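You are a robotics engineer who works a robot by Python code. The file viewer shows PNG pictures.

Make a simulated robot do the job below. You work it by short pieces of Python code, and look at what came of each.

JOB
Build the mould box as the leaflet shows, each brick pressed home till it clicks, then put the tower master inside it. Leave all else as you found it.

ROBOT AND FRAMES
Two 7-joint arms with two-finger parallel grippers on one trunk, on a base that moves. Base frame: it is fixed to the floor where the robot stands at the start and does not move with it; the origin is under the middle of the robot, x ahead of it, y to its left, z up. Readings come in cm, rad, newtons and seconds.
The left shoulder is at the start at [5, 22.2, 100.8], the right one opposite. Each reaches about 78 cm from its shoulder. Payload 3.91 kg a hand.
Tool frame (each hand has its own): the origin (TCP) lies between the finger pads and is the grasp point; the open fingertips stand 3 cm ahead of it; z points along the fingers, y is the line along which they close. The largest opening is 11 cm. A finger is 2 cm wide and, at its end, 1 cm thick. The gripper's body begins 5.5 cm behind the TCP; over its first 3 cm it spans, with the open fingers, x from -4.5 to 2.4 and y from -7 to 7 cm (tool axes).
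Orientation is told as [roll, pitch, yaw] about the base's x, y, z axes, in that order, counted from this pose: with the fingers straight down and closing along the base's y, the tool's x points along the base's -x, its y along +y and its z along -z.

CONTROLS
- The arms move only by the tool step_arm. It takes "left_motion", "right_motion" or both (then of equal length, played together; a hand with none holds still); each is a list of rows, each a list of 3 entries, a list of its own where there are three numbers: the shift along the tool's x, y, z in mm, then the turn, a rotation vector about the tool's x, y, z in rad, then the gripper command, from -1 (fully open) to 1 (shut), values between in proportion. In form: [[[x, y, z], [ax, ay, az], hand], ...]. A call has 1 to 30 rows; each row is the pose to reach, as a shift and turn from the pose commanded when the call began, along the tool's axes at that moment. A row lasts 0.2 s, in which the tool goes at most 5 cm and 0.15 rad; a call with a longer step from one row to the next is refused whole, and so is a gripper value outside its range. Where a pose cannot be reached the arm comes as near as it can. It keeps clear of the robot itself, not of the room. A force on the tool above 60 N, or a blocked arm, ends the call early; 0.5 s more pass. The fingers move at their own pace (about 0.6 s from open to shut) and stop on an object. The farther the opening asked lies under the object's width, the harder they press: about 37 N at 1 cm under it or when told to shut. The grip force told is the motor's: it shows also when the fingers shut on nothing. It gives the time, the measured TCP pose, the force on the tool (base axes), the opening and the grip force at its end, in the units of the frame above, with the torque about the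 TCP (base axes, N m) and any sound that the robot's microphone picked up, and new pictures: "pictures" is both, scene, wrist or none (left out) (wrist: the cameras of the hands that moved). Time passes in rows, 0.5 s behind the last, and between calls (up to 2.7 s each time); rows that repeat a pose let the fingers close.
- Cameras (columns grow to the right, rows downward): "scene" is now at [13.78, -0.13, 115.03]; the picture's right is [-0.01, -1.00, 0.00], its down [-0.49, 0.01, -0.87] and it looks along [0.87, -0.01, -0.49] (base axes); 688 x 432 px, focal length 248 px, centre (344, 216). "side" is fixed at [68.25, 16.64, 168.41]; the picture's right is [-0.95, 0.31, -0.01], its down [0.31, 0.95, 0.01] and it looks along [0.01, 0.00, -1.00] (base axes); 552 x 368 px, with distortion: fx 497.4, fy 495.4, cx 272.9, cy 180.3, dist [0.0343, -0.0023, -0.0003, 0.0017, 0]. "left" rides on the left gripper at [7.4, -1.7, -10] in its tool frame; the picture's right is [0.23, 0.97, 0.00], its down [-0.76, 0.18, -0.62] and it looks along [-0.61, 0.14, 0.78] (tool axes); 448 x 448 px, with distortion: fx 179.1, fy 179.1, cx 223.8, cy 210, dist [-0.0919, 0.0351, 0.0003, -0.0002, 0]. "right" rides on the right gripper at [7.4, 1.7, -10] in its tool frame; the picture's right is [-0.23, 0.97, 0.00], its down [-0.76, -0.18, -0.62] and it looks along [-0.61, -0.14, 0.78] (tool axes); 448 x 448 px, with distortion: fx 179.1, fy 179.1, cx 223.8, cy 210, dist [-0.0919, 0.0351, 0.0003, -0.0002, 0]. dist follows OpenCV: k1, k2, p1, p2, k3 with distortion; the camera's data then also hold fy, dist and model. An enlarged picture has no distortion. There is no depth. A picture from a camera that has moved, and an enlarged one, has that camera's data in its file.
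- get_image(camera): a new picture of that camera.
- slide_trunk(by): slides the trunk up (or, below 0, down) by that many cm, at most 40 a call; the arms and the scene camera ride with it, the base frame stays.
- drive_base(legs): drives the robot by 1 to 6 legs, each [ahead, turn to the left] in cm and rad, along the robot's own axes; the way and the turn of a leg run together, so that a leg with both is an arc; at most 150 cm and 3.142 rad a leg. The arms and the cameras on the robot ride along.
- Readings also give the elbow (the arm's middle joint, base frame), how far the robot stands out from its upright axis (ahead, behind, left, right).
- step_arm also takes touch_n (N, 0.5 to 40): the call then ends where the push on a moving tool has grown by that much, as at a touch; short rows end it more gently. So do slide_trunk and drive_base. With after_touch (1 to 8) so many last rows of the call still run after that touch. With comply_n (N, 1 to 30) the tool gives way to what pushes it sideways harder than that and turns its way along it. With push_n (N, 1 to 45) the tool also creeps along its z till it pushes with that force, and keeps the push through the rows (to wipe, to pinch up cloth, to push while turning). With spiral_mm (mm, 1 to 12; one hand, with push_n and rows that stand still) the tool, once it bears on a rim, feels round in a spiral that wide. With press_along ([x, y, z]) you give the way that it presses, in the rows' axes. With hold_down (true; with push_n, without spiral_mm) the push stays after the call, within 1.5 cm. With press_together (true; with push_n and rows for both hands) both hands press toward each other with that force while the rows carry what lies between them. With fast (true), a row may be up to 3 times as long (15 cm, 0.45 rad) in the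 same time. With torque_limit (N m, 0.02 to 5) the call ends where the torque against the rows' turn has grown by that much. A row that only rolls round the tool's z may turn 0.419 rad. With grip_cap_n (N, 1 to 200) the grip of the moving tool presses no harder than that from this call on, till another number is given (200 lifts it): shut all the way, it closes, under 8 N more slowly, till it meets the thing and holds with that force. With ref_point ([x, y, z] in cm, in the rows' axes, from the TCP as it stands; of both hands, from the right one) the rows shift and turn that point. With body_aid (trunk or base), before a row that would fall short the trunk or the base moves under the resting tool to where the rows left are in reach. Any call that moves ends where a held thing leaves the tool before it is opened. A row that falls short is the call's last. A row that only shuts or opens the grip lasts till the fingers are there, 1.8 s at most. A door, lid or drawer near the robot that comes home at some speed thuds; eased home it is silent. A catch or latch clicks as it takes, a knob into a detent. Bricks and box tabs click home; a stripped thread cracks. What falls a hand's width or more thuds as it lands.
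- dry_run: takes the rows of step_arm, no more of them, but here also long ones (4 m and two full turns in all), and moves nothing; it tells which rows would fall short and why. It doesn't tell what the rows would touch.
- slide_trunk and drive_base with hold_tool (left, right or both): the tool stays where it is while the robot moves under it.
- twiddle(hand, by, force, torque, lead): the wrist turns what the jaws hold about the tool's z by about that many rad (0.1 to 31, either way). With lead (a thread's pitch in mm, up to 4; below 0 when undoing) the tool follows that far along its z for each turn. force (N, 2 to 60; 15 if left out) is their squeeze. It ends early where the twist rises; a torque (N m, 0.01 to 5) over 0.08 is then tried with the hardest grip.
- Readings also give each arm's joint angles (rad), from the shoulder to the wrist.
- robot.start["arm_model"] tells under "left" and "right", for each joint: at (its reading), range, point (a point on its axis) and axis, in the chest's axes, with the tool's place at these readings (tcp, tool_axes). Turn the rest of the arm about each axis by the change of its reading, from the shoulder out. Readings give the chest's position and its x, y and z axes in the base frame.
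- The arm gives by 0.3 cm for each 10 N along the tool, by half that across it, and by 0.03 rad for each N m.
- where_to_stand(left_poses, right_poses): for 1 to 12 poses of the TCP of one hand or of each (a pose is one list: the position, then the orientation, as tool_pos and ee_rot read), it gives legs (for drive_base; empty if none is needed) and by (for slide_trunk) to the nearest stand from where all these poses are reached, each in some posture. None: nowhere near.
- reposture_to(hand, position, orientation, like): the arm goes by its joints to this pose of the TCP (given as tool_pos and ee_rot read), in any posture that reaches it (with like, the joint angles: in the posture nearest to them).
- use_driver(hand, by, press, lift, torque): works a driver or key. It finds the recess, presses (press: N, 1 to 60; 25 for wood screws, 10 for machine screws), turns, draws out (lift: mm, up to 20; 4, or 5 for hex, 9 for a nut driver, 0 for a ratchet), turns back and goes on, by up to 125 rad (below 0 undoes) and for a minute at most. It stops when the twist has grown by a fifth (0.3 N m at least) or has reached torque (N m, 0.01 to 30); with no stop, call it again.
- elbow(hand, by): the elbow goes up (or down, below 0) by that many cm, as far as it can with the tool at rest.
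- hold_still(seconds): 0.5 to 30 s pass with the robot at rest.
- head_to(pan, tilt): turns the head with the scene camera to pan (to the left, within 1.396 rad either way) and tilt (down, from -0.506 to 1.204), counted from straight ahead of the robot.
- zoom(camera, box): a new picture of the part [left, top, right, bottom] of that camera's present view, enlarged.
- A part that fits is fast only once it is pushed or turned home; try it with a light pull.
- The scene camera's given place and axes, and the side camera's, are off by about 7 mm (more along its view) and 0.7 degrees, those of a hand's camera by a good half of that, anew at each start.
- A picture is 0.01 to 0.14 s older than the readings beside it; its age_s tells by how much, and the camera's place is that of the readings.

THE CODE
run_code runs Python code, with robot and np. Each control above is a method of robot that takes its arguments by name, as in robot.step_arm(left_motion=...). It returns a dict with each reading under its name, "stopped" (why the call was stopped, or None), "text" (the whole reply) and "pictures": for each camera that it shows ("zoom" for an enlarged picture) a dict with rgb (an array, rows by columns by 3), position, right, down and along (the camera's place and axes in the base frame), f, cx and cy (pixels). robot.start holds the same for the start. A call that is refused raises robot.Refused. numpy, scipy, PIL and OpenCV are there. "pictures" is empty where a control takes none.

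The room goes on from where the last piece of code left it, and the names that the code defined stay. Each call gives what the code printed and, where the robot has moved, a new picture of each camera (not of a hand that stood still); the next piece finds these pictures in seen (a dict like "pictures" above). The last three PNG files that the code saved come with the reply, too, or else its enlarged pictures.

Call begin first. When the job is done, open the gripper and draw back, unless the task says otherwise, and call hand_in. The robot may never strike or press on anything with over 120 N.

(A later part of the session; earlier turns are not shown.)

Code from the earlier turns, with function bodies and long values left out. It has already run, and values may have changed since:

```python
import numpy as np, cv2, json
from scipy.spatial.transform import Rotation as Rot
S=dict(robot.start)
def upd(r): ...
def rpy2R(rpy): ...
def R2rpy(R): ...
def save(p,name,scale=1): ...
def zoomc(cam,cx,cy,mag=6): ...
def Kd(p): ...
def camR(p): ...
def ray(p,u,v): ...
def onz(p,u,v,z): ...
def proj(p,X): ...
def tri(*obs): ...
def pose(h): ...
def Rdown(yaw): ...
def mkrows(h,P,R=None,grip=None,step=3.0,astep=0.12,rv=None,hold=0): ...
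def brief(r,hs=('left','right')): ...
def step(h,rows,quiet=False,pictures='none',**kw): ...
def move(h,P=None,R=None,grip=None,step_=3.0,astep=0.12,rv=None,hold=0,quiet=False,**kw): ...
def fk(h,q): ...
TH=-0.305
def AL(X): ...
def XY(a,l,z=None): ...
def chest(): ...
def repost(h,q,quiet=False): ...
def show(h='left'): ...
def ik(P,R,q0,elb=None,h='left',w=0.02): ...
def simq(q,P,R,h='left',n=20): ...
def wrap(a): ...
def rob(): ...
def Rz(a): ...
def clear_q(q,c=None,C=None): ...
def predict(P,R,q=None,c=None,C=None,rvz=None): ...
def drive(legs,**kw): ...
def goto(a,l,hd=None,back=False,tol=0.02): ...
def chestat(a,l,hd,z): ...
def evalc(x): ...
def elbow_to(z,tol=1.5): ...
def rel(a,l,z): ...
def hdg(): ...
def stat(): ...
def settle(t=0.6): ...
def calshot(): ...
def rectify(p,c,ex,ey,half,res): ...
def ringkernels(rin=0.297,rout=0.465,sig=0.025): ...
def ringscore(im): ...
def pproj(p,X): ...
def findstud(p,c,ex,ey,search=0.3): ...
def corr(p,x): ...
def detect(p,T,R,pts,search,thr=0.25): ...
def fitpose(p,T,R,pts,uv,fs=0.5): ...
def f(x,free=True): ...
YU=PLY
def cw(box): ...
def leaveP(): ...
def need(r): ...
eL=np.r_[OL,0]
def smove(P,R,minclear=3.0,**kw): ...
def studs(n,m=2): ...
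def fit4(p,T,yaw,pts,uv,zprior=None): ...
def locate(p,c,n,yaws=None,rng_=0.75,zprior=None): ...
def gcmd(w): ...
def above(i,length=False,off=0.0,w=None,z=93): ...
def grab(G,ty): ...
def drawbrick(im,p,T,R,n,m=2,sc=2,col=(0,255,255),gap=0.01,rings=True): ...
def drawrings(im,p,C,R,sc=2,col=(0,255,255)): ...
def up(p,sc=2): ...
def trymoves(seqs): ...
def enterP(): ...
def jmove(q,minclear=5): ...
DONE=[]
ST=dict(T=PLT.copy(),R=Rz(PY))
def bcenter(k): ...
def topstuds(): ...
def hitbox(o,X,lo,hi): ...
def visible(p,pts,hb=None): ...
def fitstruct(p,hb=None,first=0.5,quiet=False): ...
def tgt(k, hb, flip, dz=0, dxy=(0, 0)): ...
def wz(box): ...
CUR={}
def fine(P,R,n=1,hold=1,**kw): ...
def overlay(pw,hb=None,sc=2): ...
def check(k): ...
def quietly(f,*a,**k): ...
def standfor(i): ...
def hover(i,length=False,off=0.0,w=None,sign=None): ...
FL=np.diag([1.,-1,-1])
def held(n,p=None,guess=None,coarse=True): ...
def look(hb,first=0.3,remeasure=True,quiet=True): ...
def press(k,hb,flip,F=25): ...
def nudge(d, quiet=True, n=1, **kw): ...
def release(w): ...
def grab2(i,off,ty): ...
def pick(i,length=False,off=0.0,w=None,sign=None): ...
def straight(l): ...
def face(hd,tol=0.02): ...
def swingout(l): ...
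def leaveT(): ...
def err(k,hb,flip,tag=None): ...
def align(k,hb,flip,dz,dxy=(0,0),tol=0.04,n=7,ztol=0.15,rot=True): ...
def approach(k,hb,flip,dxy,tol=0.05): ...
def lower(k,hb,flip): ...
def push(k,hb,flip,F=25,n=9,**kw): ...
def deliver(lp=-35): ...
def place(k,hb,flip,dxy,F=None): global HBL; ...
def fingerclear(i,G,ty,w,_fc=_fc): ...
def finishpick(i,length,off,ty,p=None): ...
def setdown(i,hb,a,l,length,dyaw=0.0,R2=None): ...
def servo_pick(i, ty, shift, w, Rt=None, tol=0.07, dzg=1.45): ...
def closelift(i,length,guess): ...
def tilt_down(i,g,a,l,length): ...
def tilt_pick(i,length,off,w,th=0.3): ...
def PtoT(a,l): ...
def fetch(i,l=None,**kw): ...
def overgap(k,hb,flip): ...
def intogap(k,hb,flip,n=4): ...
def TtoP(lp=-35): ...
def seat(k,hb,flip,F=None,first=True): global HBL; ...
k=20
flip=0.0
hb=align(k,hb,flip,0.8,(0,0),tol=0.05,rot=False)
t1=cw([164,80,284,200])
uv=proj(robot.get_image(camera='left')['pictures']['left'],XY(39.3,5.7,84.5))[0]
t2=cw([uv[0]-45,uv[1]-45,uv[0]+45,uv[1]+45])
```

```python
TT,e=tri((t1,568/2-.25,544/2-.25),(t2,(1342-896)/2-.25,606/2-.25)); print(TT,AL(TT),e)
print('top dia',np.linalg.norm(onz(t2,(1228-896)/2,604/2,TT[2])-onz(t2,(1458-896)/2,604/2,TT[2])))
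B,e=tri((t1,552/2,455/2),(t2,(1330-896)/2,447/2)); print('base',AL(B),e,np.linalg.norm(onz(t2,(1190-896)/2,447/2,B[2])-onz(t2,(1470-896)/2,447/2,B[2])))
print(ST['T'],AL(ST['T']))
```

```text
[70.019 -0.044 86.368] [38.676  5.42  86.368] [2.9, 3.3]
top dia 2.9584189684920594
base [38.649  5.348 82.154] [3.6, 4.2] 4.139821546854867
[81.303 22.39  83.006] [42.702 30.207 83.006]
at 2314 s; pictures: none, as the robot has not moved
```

```python
yb=Rot.from_matrix(ST['R']).as_euler('xyz')[2]; RT=Rdown(yb+np.pi+np.pi/2)
smove(TT+[0,0,5.5],RT,quiet=True,hold=1); settle(); p=cw([164,115,284,235]); stat()
hsv=cv2.cvtColor(p['rgb'],cv2.COLOR_RGB2HSV)
def towertop(p,c):
    im=rectify(p,c,[1,0,0],[0,1,0],2.5,0.02).astype(np.float32)
    g=cv2.GaussianBlur(im[...,0],(0,0),1.5); m=(g>0.8*np.median(g[100:150,100:150])).astype(np.float32)
    yy,xx=np.mgrid[-80:81,-80:81]; rr=np.hypot(xx,yy); ker=((rr<72)&(rr>62)).astype(np.float32)-((rr>75)&(rr<80))*1.5
    s=cv2.filter2D(m,-1,ker.astype(np.float32))[95:156,95:156]; j,i=np.unravel_index(s.argmax(),s.shape)
    return c+np.array([(i-30)*0.02,(j-30)*0.02,0])
c=towertop(p,TT); print(c-TT, c-CUR['p'][0])
im=up(p); t=np.linspace(0,6.3,40); cv2.polylines(im,[(pproj(p,c+np.c_[1.48*np.cos(t),1.48*np.sin(t),0*t])*2).astype(np.int32)],True,(0,255,255),1); save(im,'a.png')
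```

```text
AL tcp [38.652  5.469 92.03 ] elbow [ 18.248  15.264 128.92 ] rob [ 18.587 -34.962  -0.048] chest z 121.02 q [0.761, 2.005, -1.447, 2.388, -1.833, 0.913, 0.935] clear [ 9.947 13.804 13.882  0.125]
[0.02 0.   0.  ] [-0.132 -0.117 -5.656]
at 2316 s; pictures: scene, left, side, a.png
```

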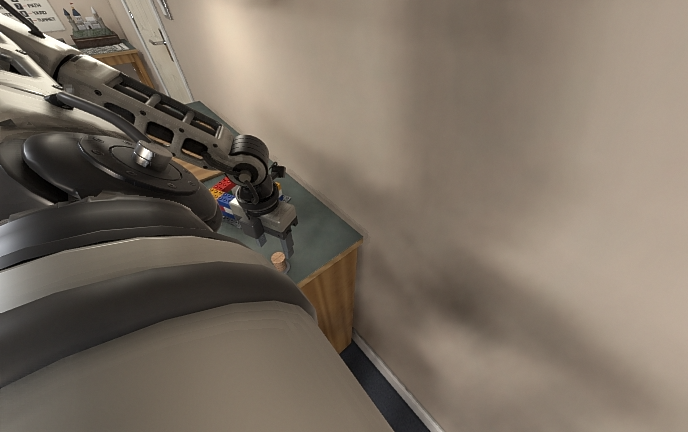

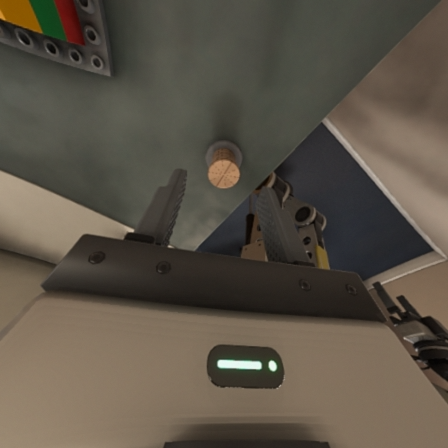

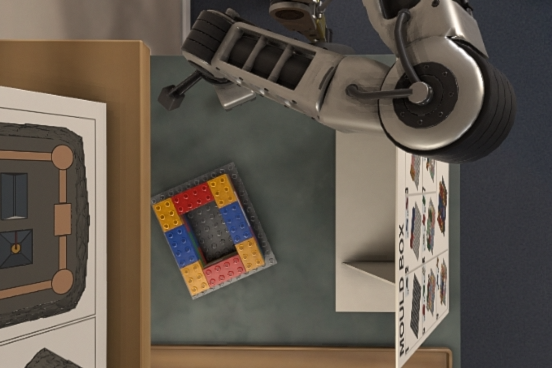

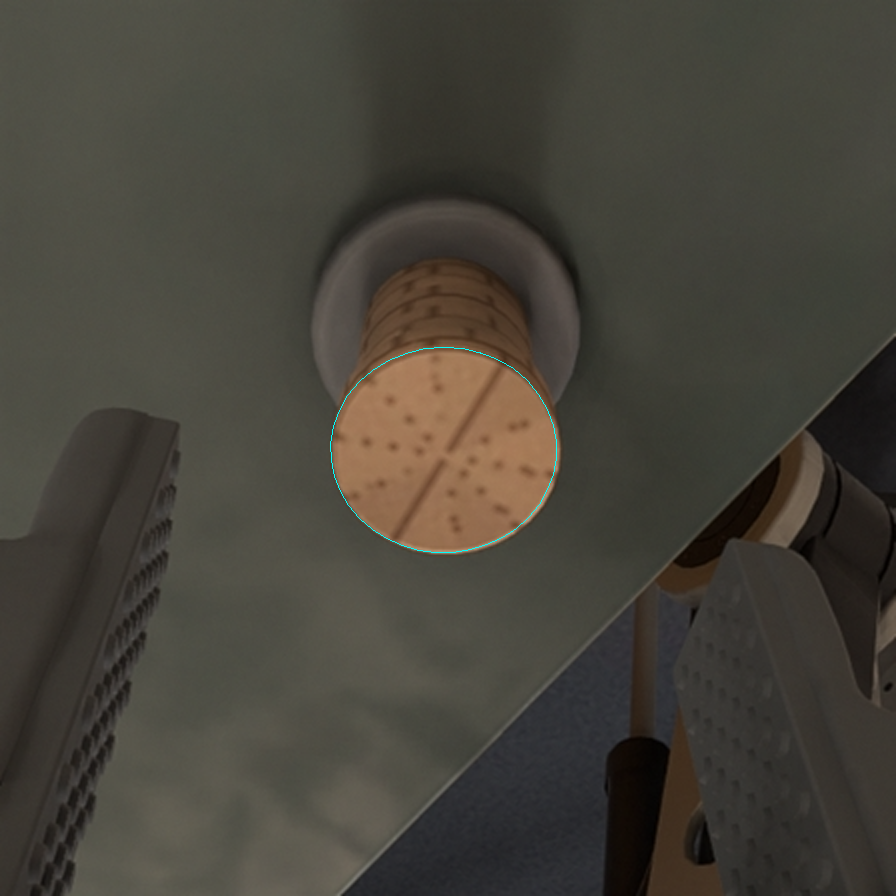

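```python
r=fine(c+[0,0,1.2],CUR['p'][1],n=10,touch_n=4); assert not r['stopped']
settle(); p=cw([174,135,274,235]); c=towertop(p,c); print('top rel tcp',CUR['p'][1].T@(c-CUR['p'][0]))
r=step('left',[[[0,0,0],[0,0,0],1.0]]*7,grip_cap_n=12)
ZT0=S['left_tool_pos'][2]
smove(pose('left')[0]+[0,0,2]+1.0*eL,pose('left')[1],step_=1); settle(); p=cw([174,135,274,235])
P,R=CUR['p']; c2=towertop(p,P+R@np.array([0,0,1.2])); TH_=R.T@(c2-P); print(TH_); save(p,'a.png',2)
```

```text
t=2317.9 L pos [69.94, -0.14, 87.23] rot [0.0, 0.002, -3.048] F [-0.5, 0.3, 1.1] T [0.04, 0.0, 0.0] w 6.04 g 0.1 | stop: None stops so far: 2
top rel tcp [ 0.148 -0.132  0.906]
t=2322.3 L pos [69.93, -0.13, 87.25] rot [0.0, 0.002, -3.048] F [0.4, -0.2, -0.2] T [0.01, -0.01, -0.03] w 2.91 g 10.5 | stop: None stops so far: 2
t=2323.4 L pos [70.29, 0.7, 89.36] rot [0.0, 0.002, -3.048] F [0.7, -0.1, 0.2] T [0.02, -0.01, -0.01] w 2.91 g 10.2 | stop: None stops so far: 2
[-0.151  0.106  1.2  ]
at 2324 s; pictures: scene, left, side, a.png
```

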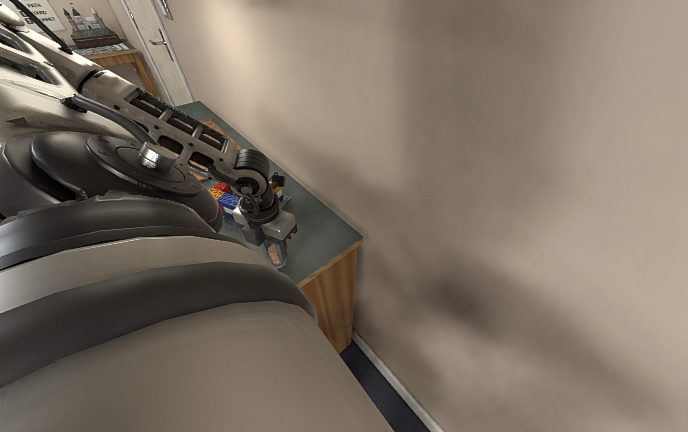

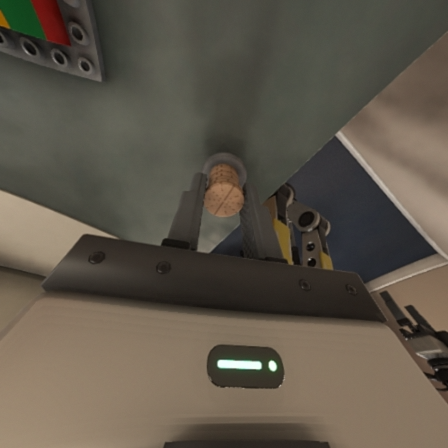

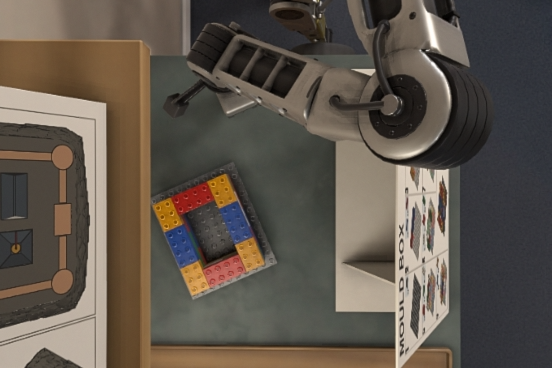

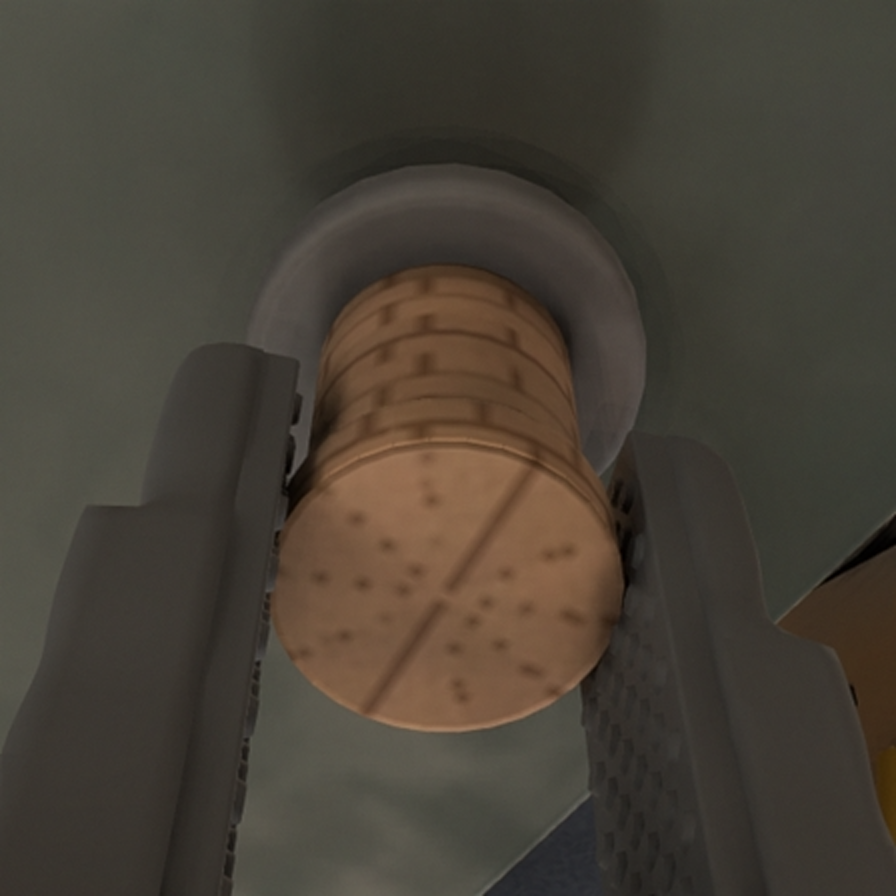

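```python
smove(XY(40,9,97),RT,step_=2,quiet=True)
smove(ST['T']*[1,1,0]+[0,0,97],RT,step_=2,quiet=True,hold=1); settle()
hbT=(np.array([0,0,2.9]),FL,(3,3))
for it in range(3):
    pw=cw([114,40,334,260]); fitstruct(pw,hbT,0.5)
    d=ST['T']*[1,1,0]+[0,0,95.0]-CUR['p'][0]; print(d)
    if it>0 and np.abs(d[:2]).max()<0.12: break
    fine(CUR['p'][0]+d,RT,n=2,quiet=True); settle()
r=fine(CUR['p'][0]*[1,1,0]+[0,0,89.3],CUR['p'][1],n=12,touch_n=3); assert not r['stopped']
settle(); pw=cw([114,40,334,260]); fitstruct(pw,hbT,0.4); print(ST['R'].T@(CUR['p'][0]-ST['T'])); save(pw,'a.png',2)
```

```text
struct [81.268 22.32  82.993] rpy [ 0.003 -0.001 -1.471] studs 55 / 60 med 0.16
[ 0.099 -0.007 -2.118]
struct [81.3   22.346 82.962] rpy [ 0.002 -0.001 -1.471] studs 51 / 56 med 0.18
[-0.043 -0.045  0.055]
t=2333.0 L pos [81.26, 22.21, 89.26] rot [0.004, 0.0, -3.039] F [0.8, 0.1, -0.1] T [0.0, -0.01, -0.01] w 2.91 g 10.8 | stop: None stops so far: 2
struct [81.246 22.267 82.936] rpy [ 0.003 -0.001 -1.471] studs 35 / 47 med 0.22
[0.09  0.071 6.266]
at 2334 s; pictures: scene, left, side, a.png
```

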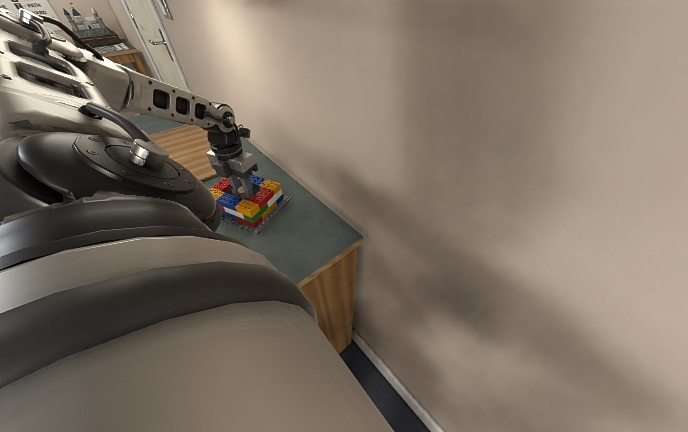

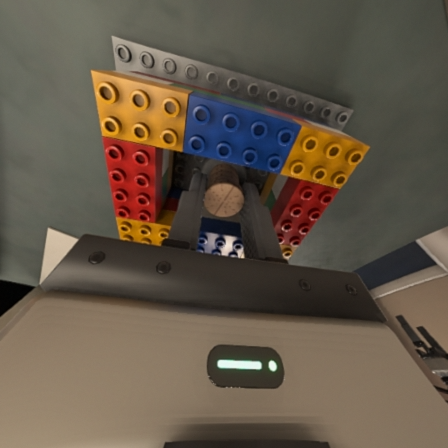

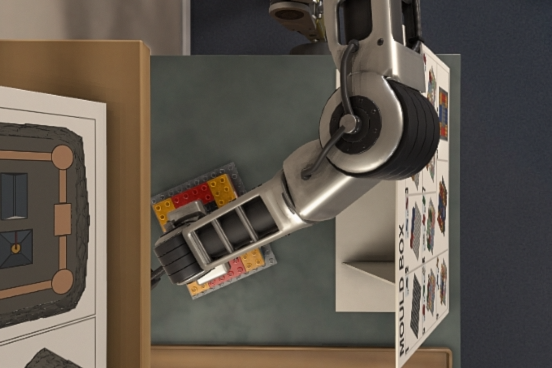

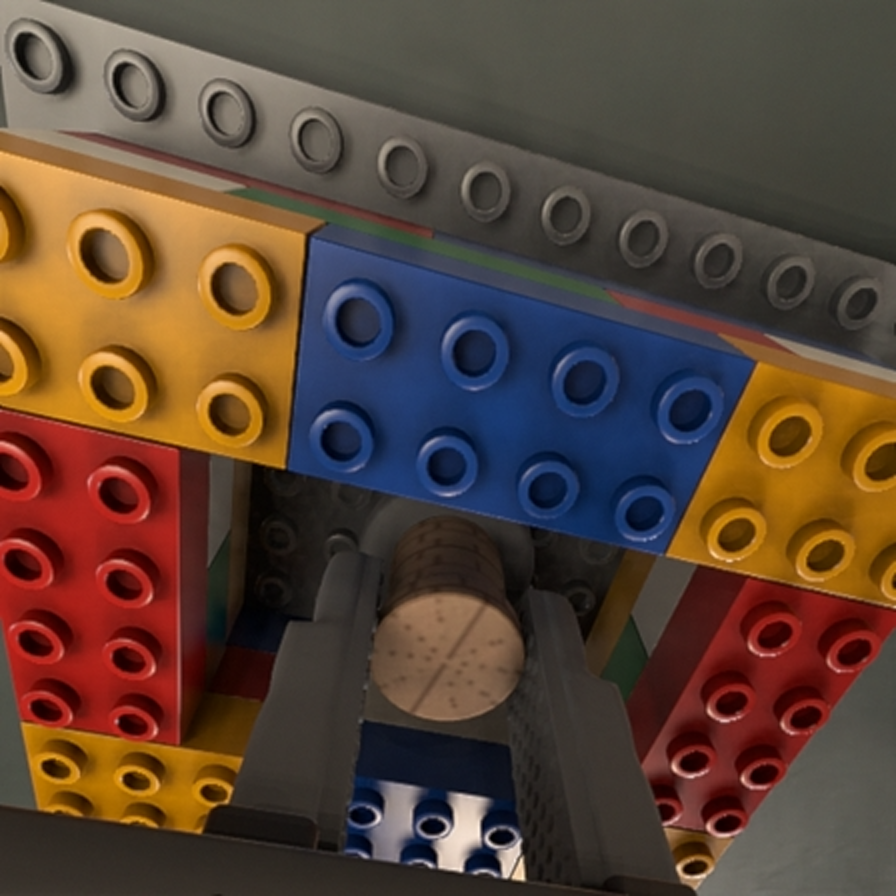

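```python
r=nudge([0,0,-1.9],n=19,touch_n=2.5,quiet=False)
z=S['left_tool_pos'][2]; print(z-ZT0)
assert r['stopped'] and z<88.65
step('left',[[[0,0,0],[0,0,0],gcmd(4.2)]]*4)
r=step('left',[[[0,0,-z],[0,0,0],gcmd(4.2)] for z in (5,12,22,35,50,70,90)])
settle(); pw=cw([114,40,334,260]); fitstruct(pw,None,0.4); save(pw,'a.png',2)
```

```text
t=2336.5 L pos [81.24, 22.28, 88.35] rot [0.004, 0.0, -3.039] F [0.4, 0.0, 0.7] T [0.0, -0.03, -0.04] w 2.91 g 10.4 | stop: stopped in row 12 (left hand): the force on the tool changed by as much as was asked; the commanded pose now lies on the row's line, as far along as the tool got stops so far: 2 stopped in row 12 (left hand): the force on the tool changed by as much as was asked; the commanded pose now lies on the row's line, as far along as the tool got
1.0999999999999943
t=2337.4 L pos [81.23, 22.28, 88.35] rot [0.002, 0.0, -3.039] F [-0.6, -0.7, -0.1] T [0.03, 0.02, -0.01] w 4.19 g 0.1 | stop: None stops so far: 2
t=2339.3 L pos [81.04, 22.3, 97.42] rot [0.002, 0.0, -3.039] F [-0.3, -0.1, 0.0] T [0.01, 0.01, 0.04] w 4.19 g 0.0 | stop: None stops so far: 2
struct [81.197 22.338 82.996] rpy [ 0.002  0.    -1.47 ] studs 61 / 73 med 0.17
at 2340 s; pictures: scene, left, side, a.png
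```

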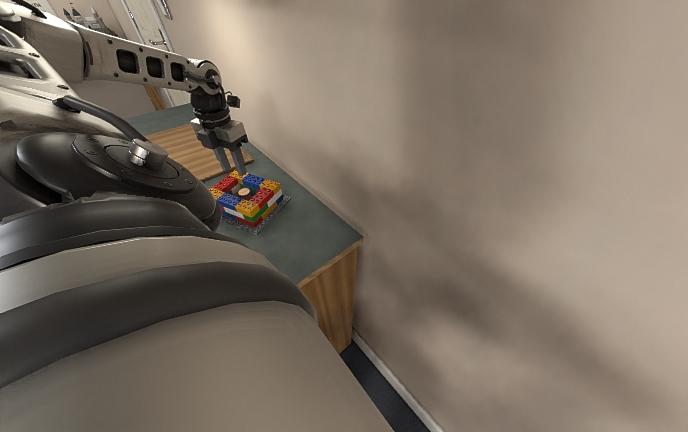

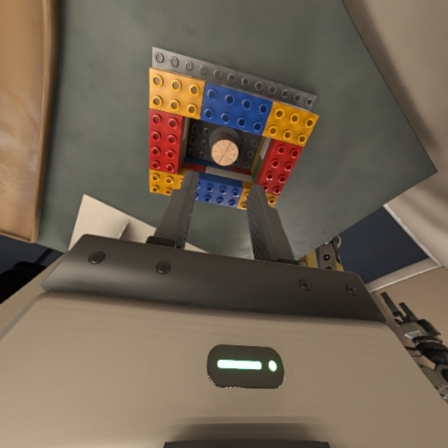

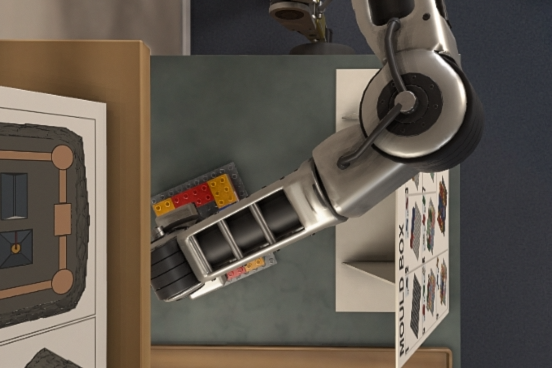

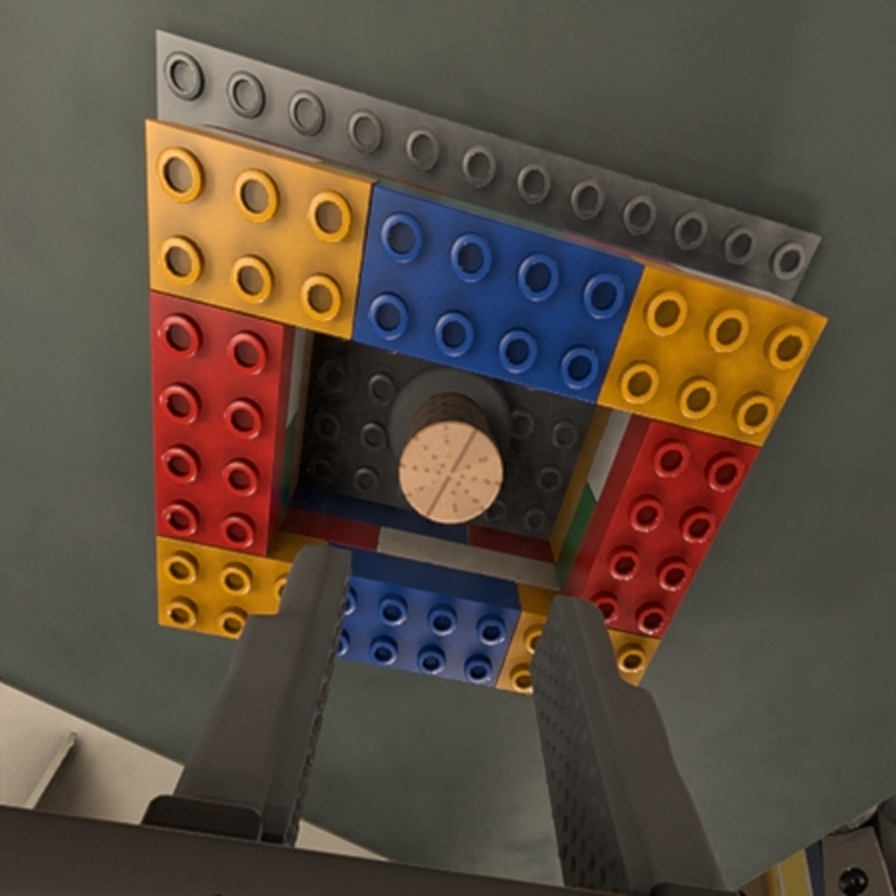

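```python
views=[]
smove(XY(42,29,100),RT,quiet=True,grip=-1.0,grip_cap_n=200)
for P,yaw,t in (((36,18,100),1.0,-0.35),((46,14,100),1.75,-0.3)):
    try:
        R=Rdown(TH+yaw)@Rot.from_rotvec([0,t,0]).as_matrix(); smove(XY(*P),R,quiet=True,step_=4,astep=0.14); settle()
        uv=proj(robot.get_image(camera='left')['pictures']['left'],ST['T']+[0,0,2])[0]; views.append(cw([uv[0]-80,uv[1]-80,uv[0]+80,uv[1]+80]))
    except RuntimeError as e: print(e)
leaveP()
sc=robot.get_image(camera='scene')['pictures']['scene']; uv=proj(sc,ST['T']+[0,0,2])[0]
hz=zoomc('scene',*uv,5)
sz=zoomc('side',215,232,2.3)
if views: save(np.hstack([up(v) for v in views]),'a.png')
save(np.hstack([cv2.resize(hz['rgb'],(1032,648),interpolation=cv2.INTER_CUBIC),cv2.resize(sz['rgb'],(972,648),interpolation=cv2.INTER_CUBIC)[:,150:830]]),'b.png')
```

```text
AL tcp [ 49.056 -12.695 112.48 ] elbow [ 39.022  12.851 122.95 ] rob [ 18.587 -34.962  -0.048] chest z 120.42 q [1.712, 1.148, -1.264, 2.32, -1.22, 1.847, -0.614] clear [12.062  8.433  5.154  0.16 ]
at 2353 s; pictures: scene, left, side, a.png, b.png
```

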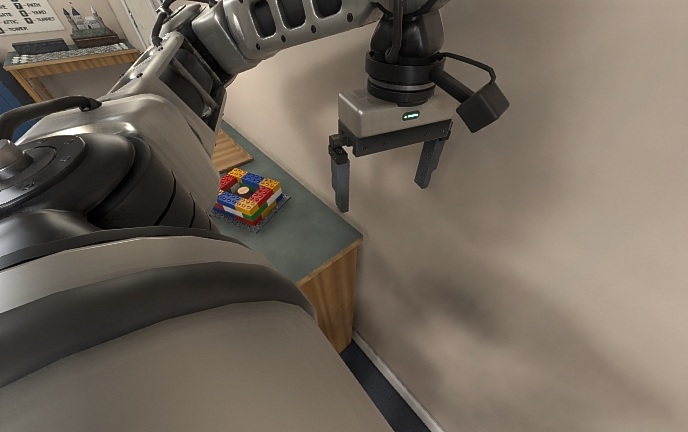

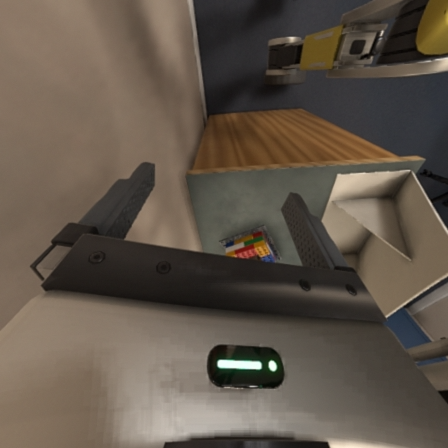

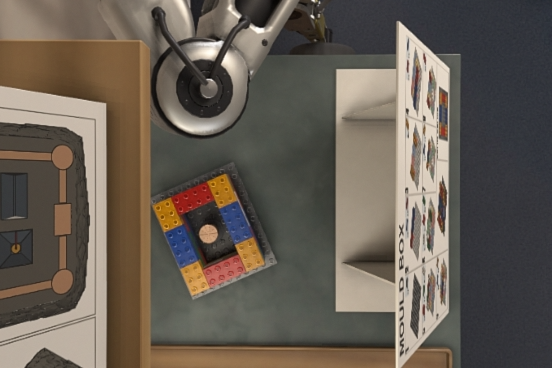

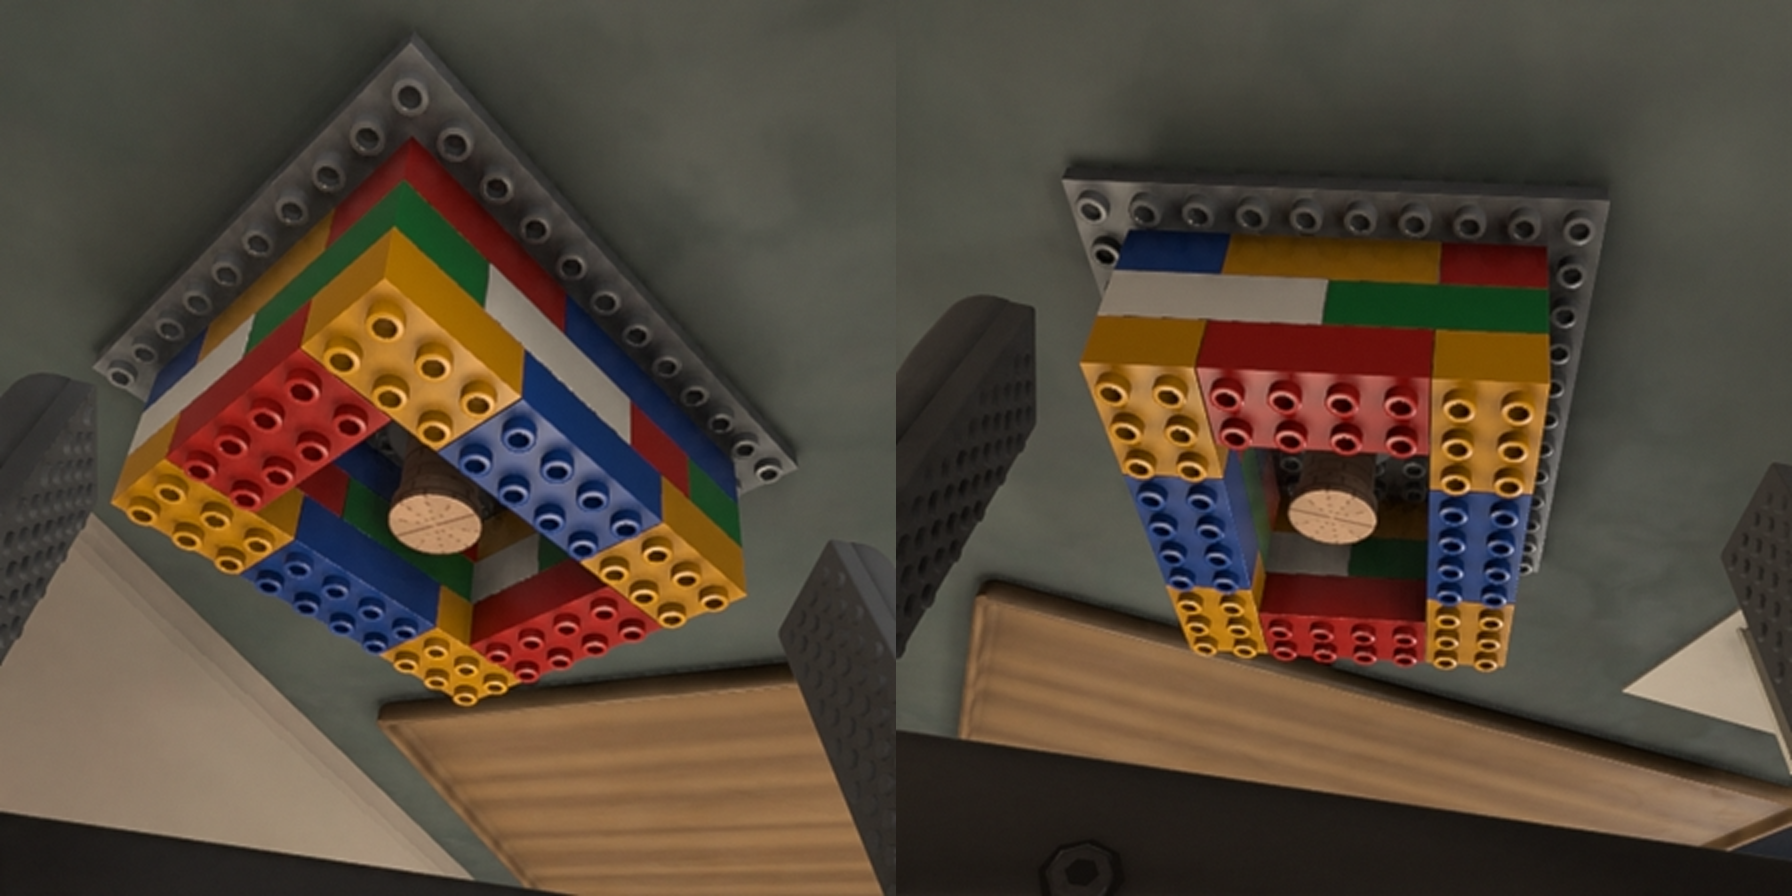

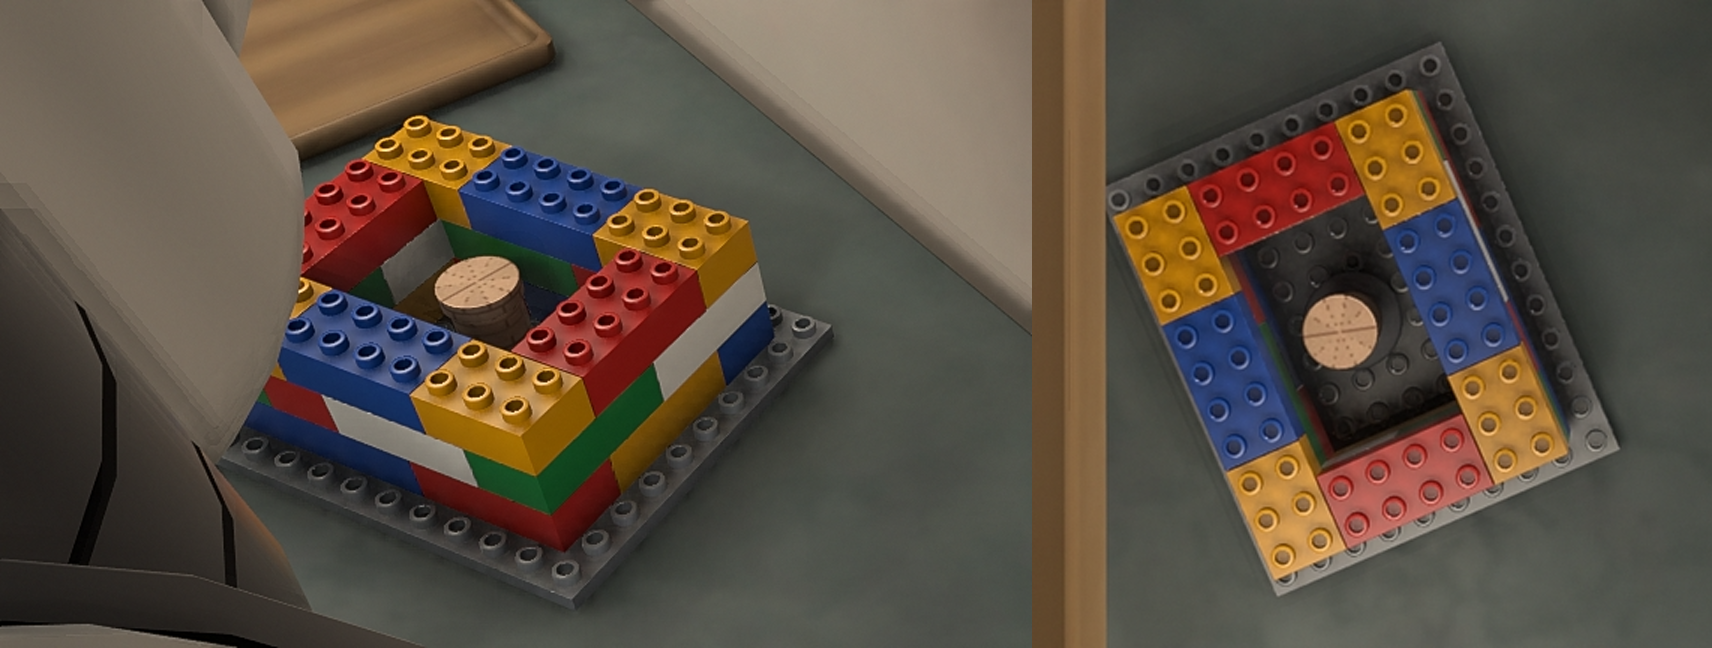

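```python
need(drive([[-32,0]])); r=upd(robot.head_to(pan=0.7,tilt=0.7)); settle(2); stat(); print(S['left_width'],S['right_width'],S['text'][-60:])
save(zoomc('side',215,232,2.3),'a.png')
```

```text
drive [[-32, 0]] -> [-14.399 -33.154  -0.038] t 2355.3 stop: None
  AL tcp [ 16.249 -11.187 112.38 ] elbow [  6.336  14.607 123.02 ] rob [-14.449 -33.159  -0.038] chest z 120.42 q [1.709, 1.154, -1.262, 2.32, -1.22, 1.843, -0.618] clear [ 9.897 25.273 38.002  0.164]
11.02 11.0 0, 0.0, 1.0]]
head pan, tilt: [0.702, 0.702]
stops so far: 2
at 2358 s; pictures: scene, right, left, side, a.png
```

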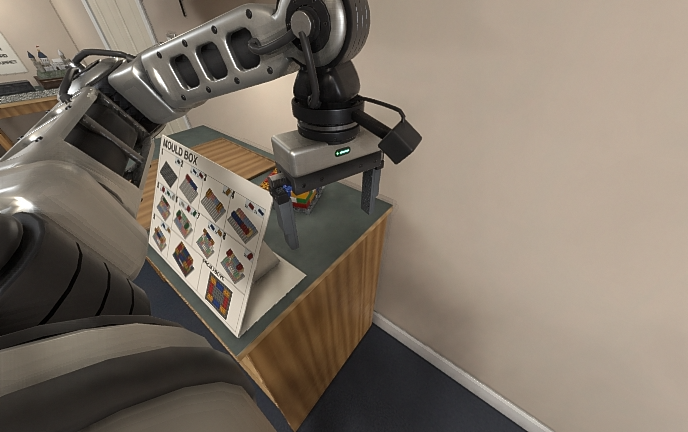

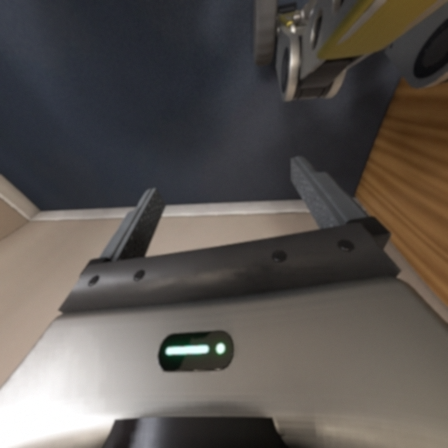

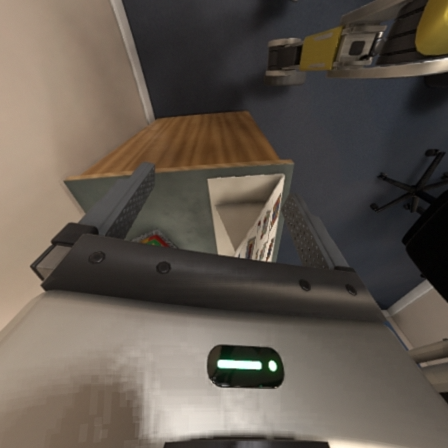

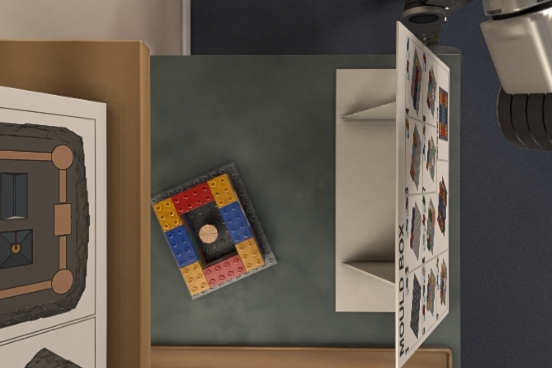

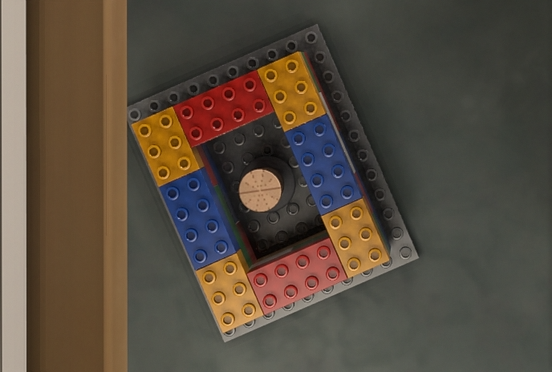

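Request:
hand_in()

```text
Handed in.
```

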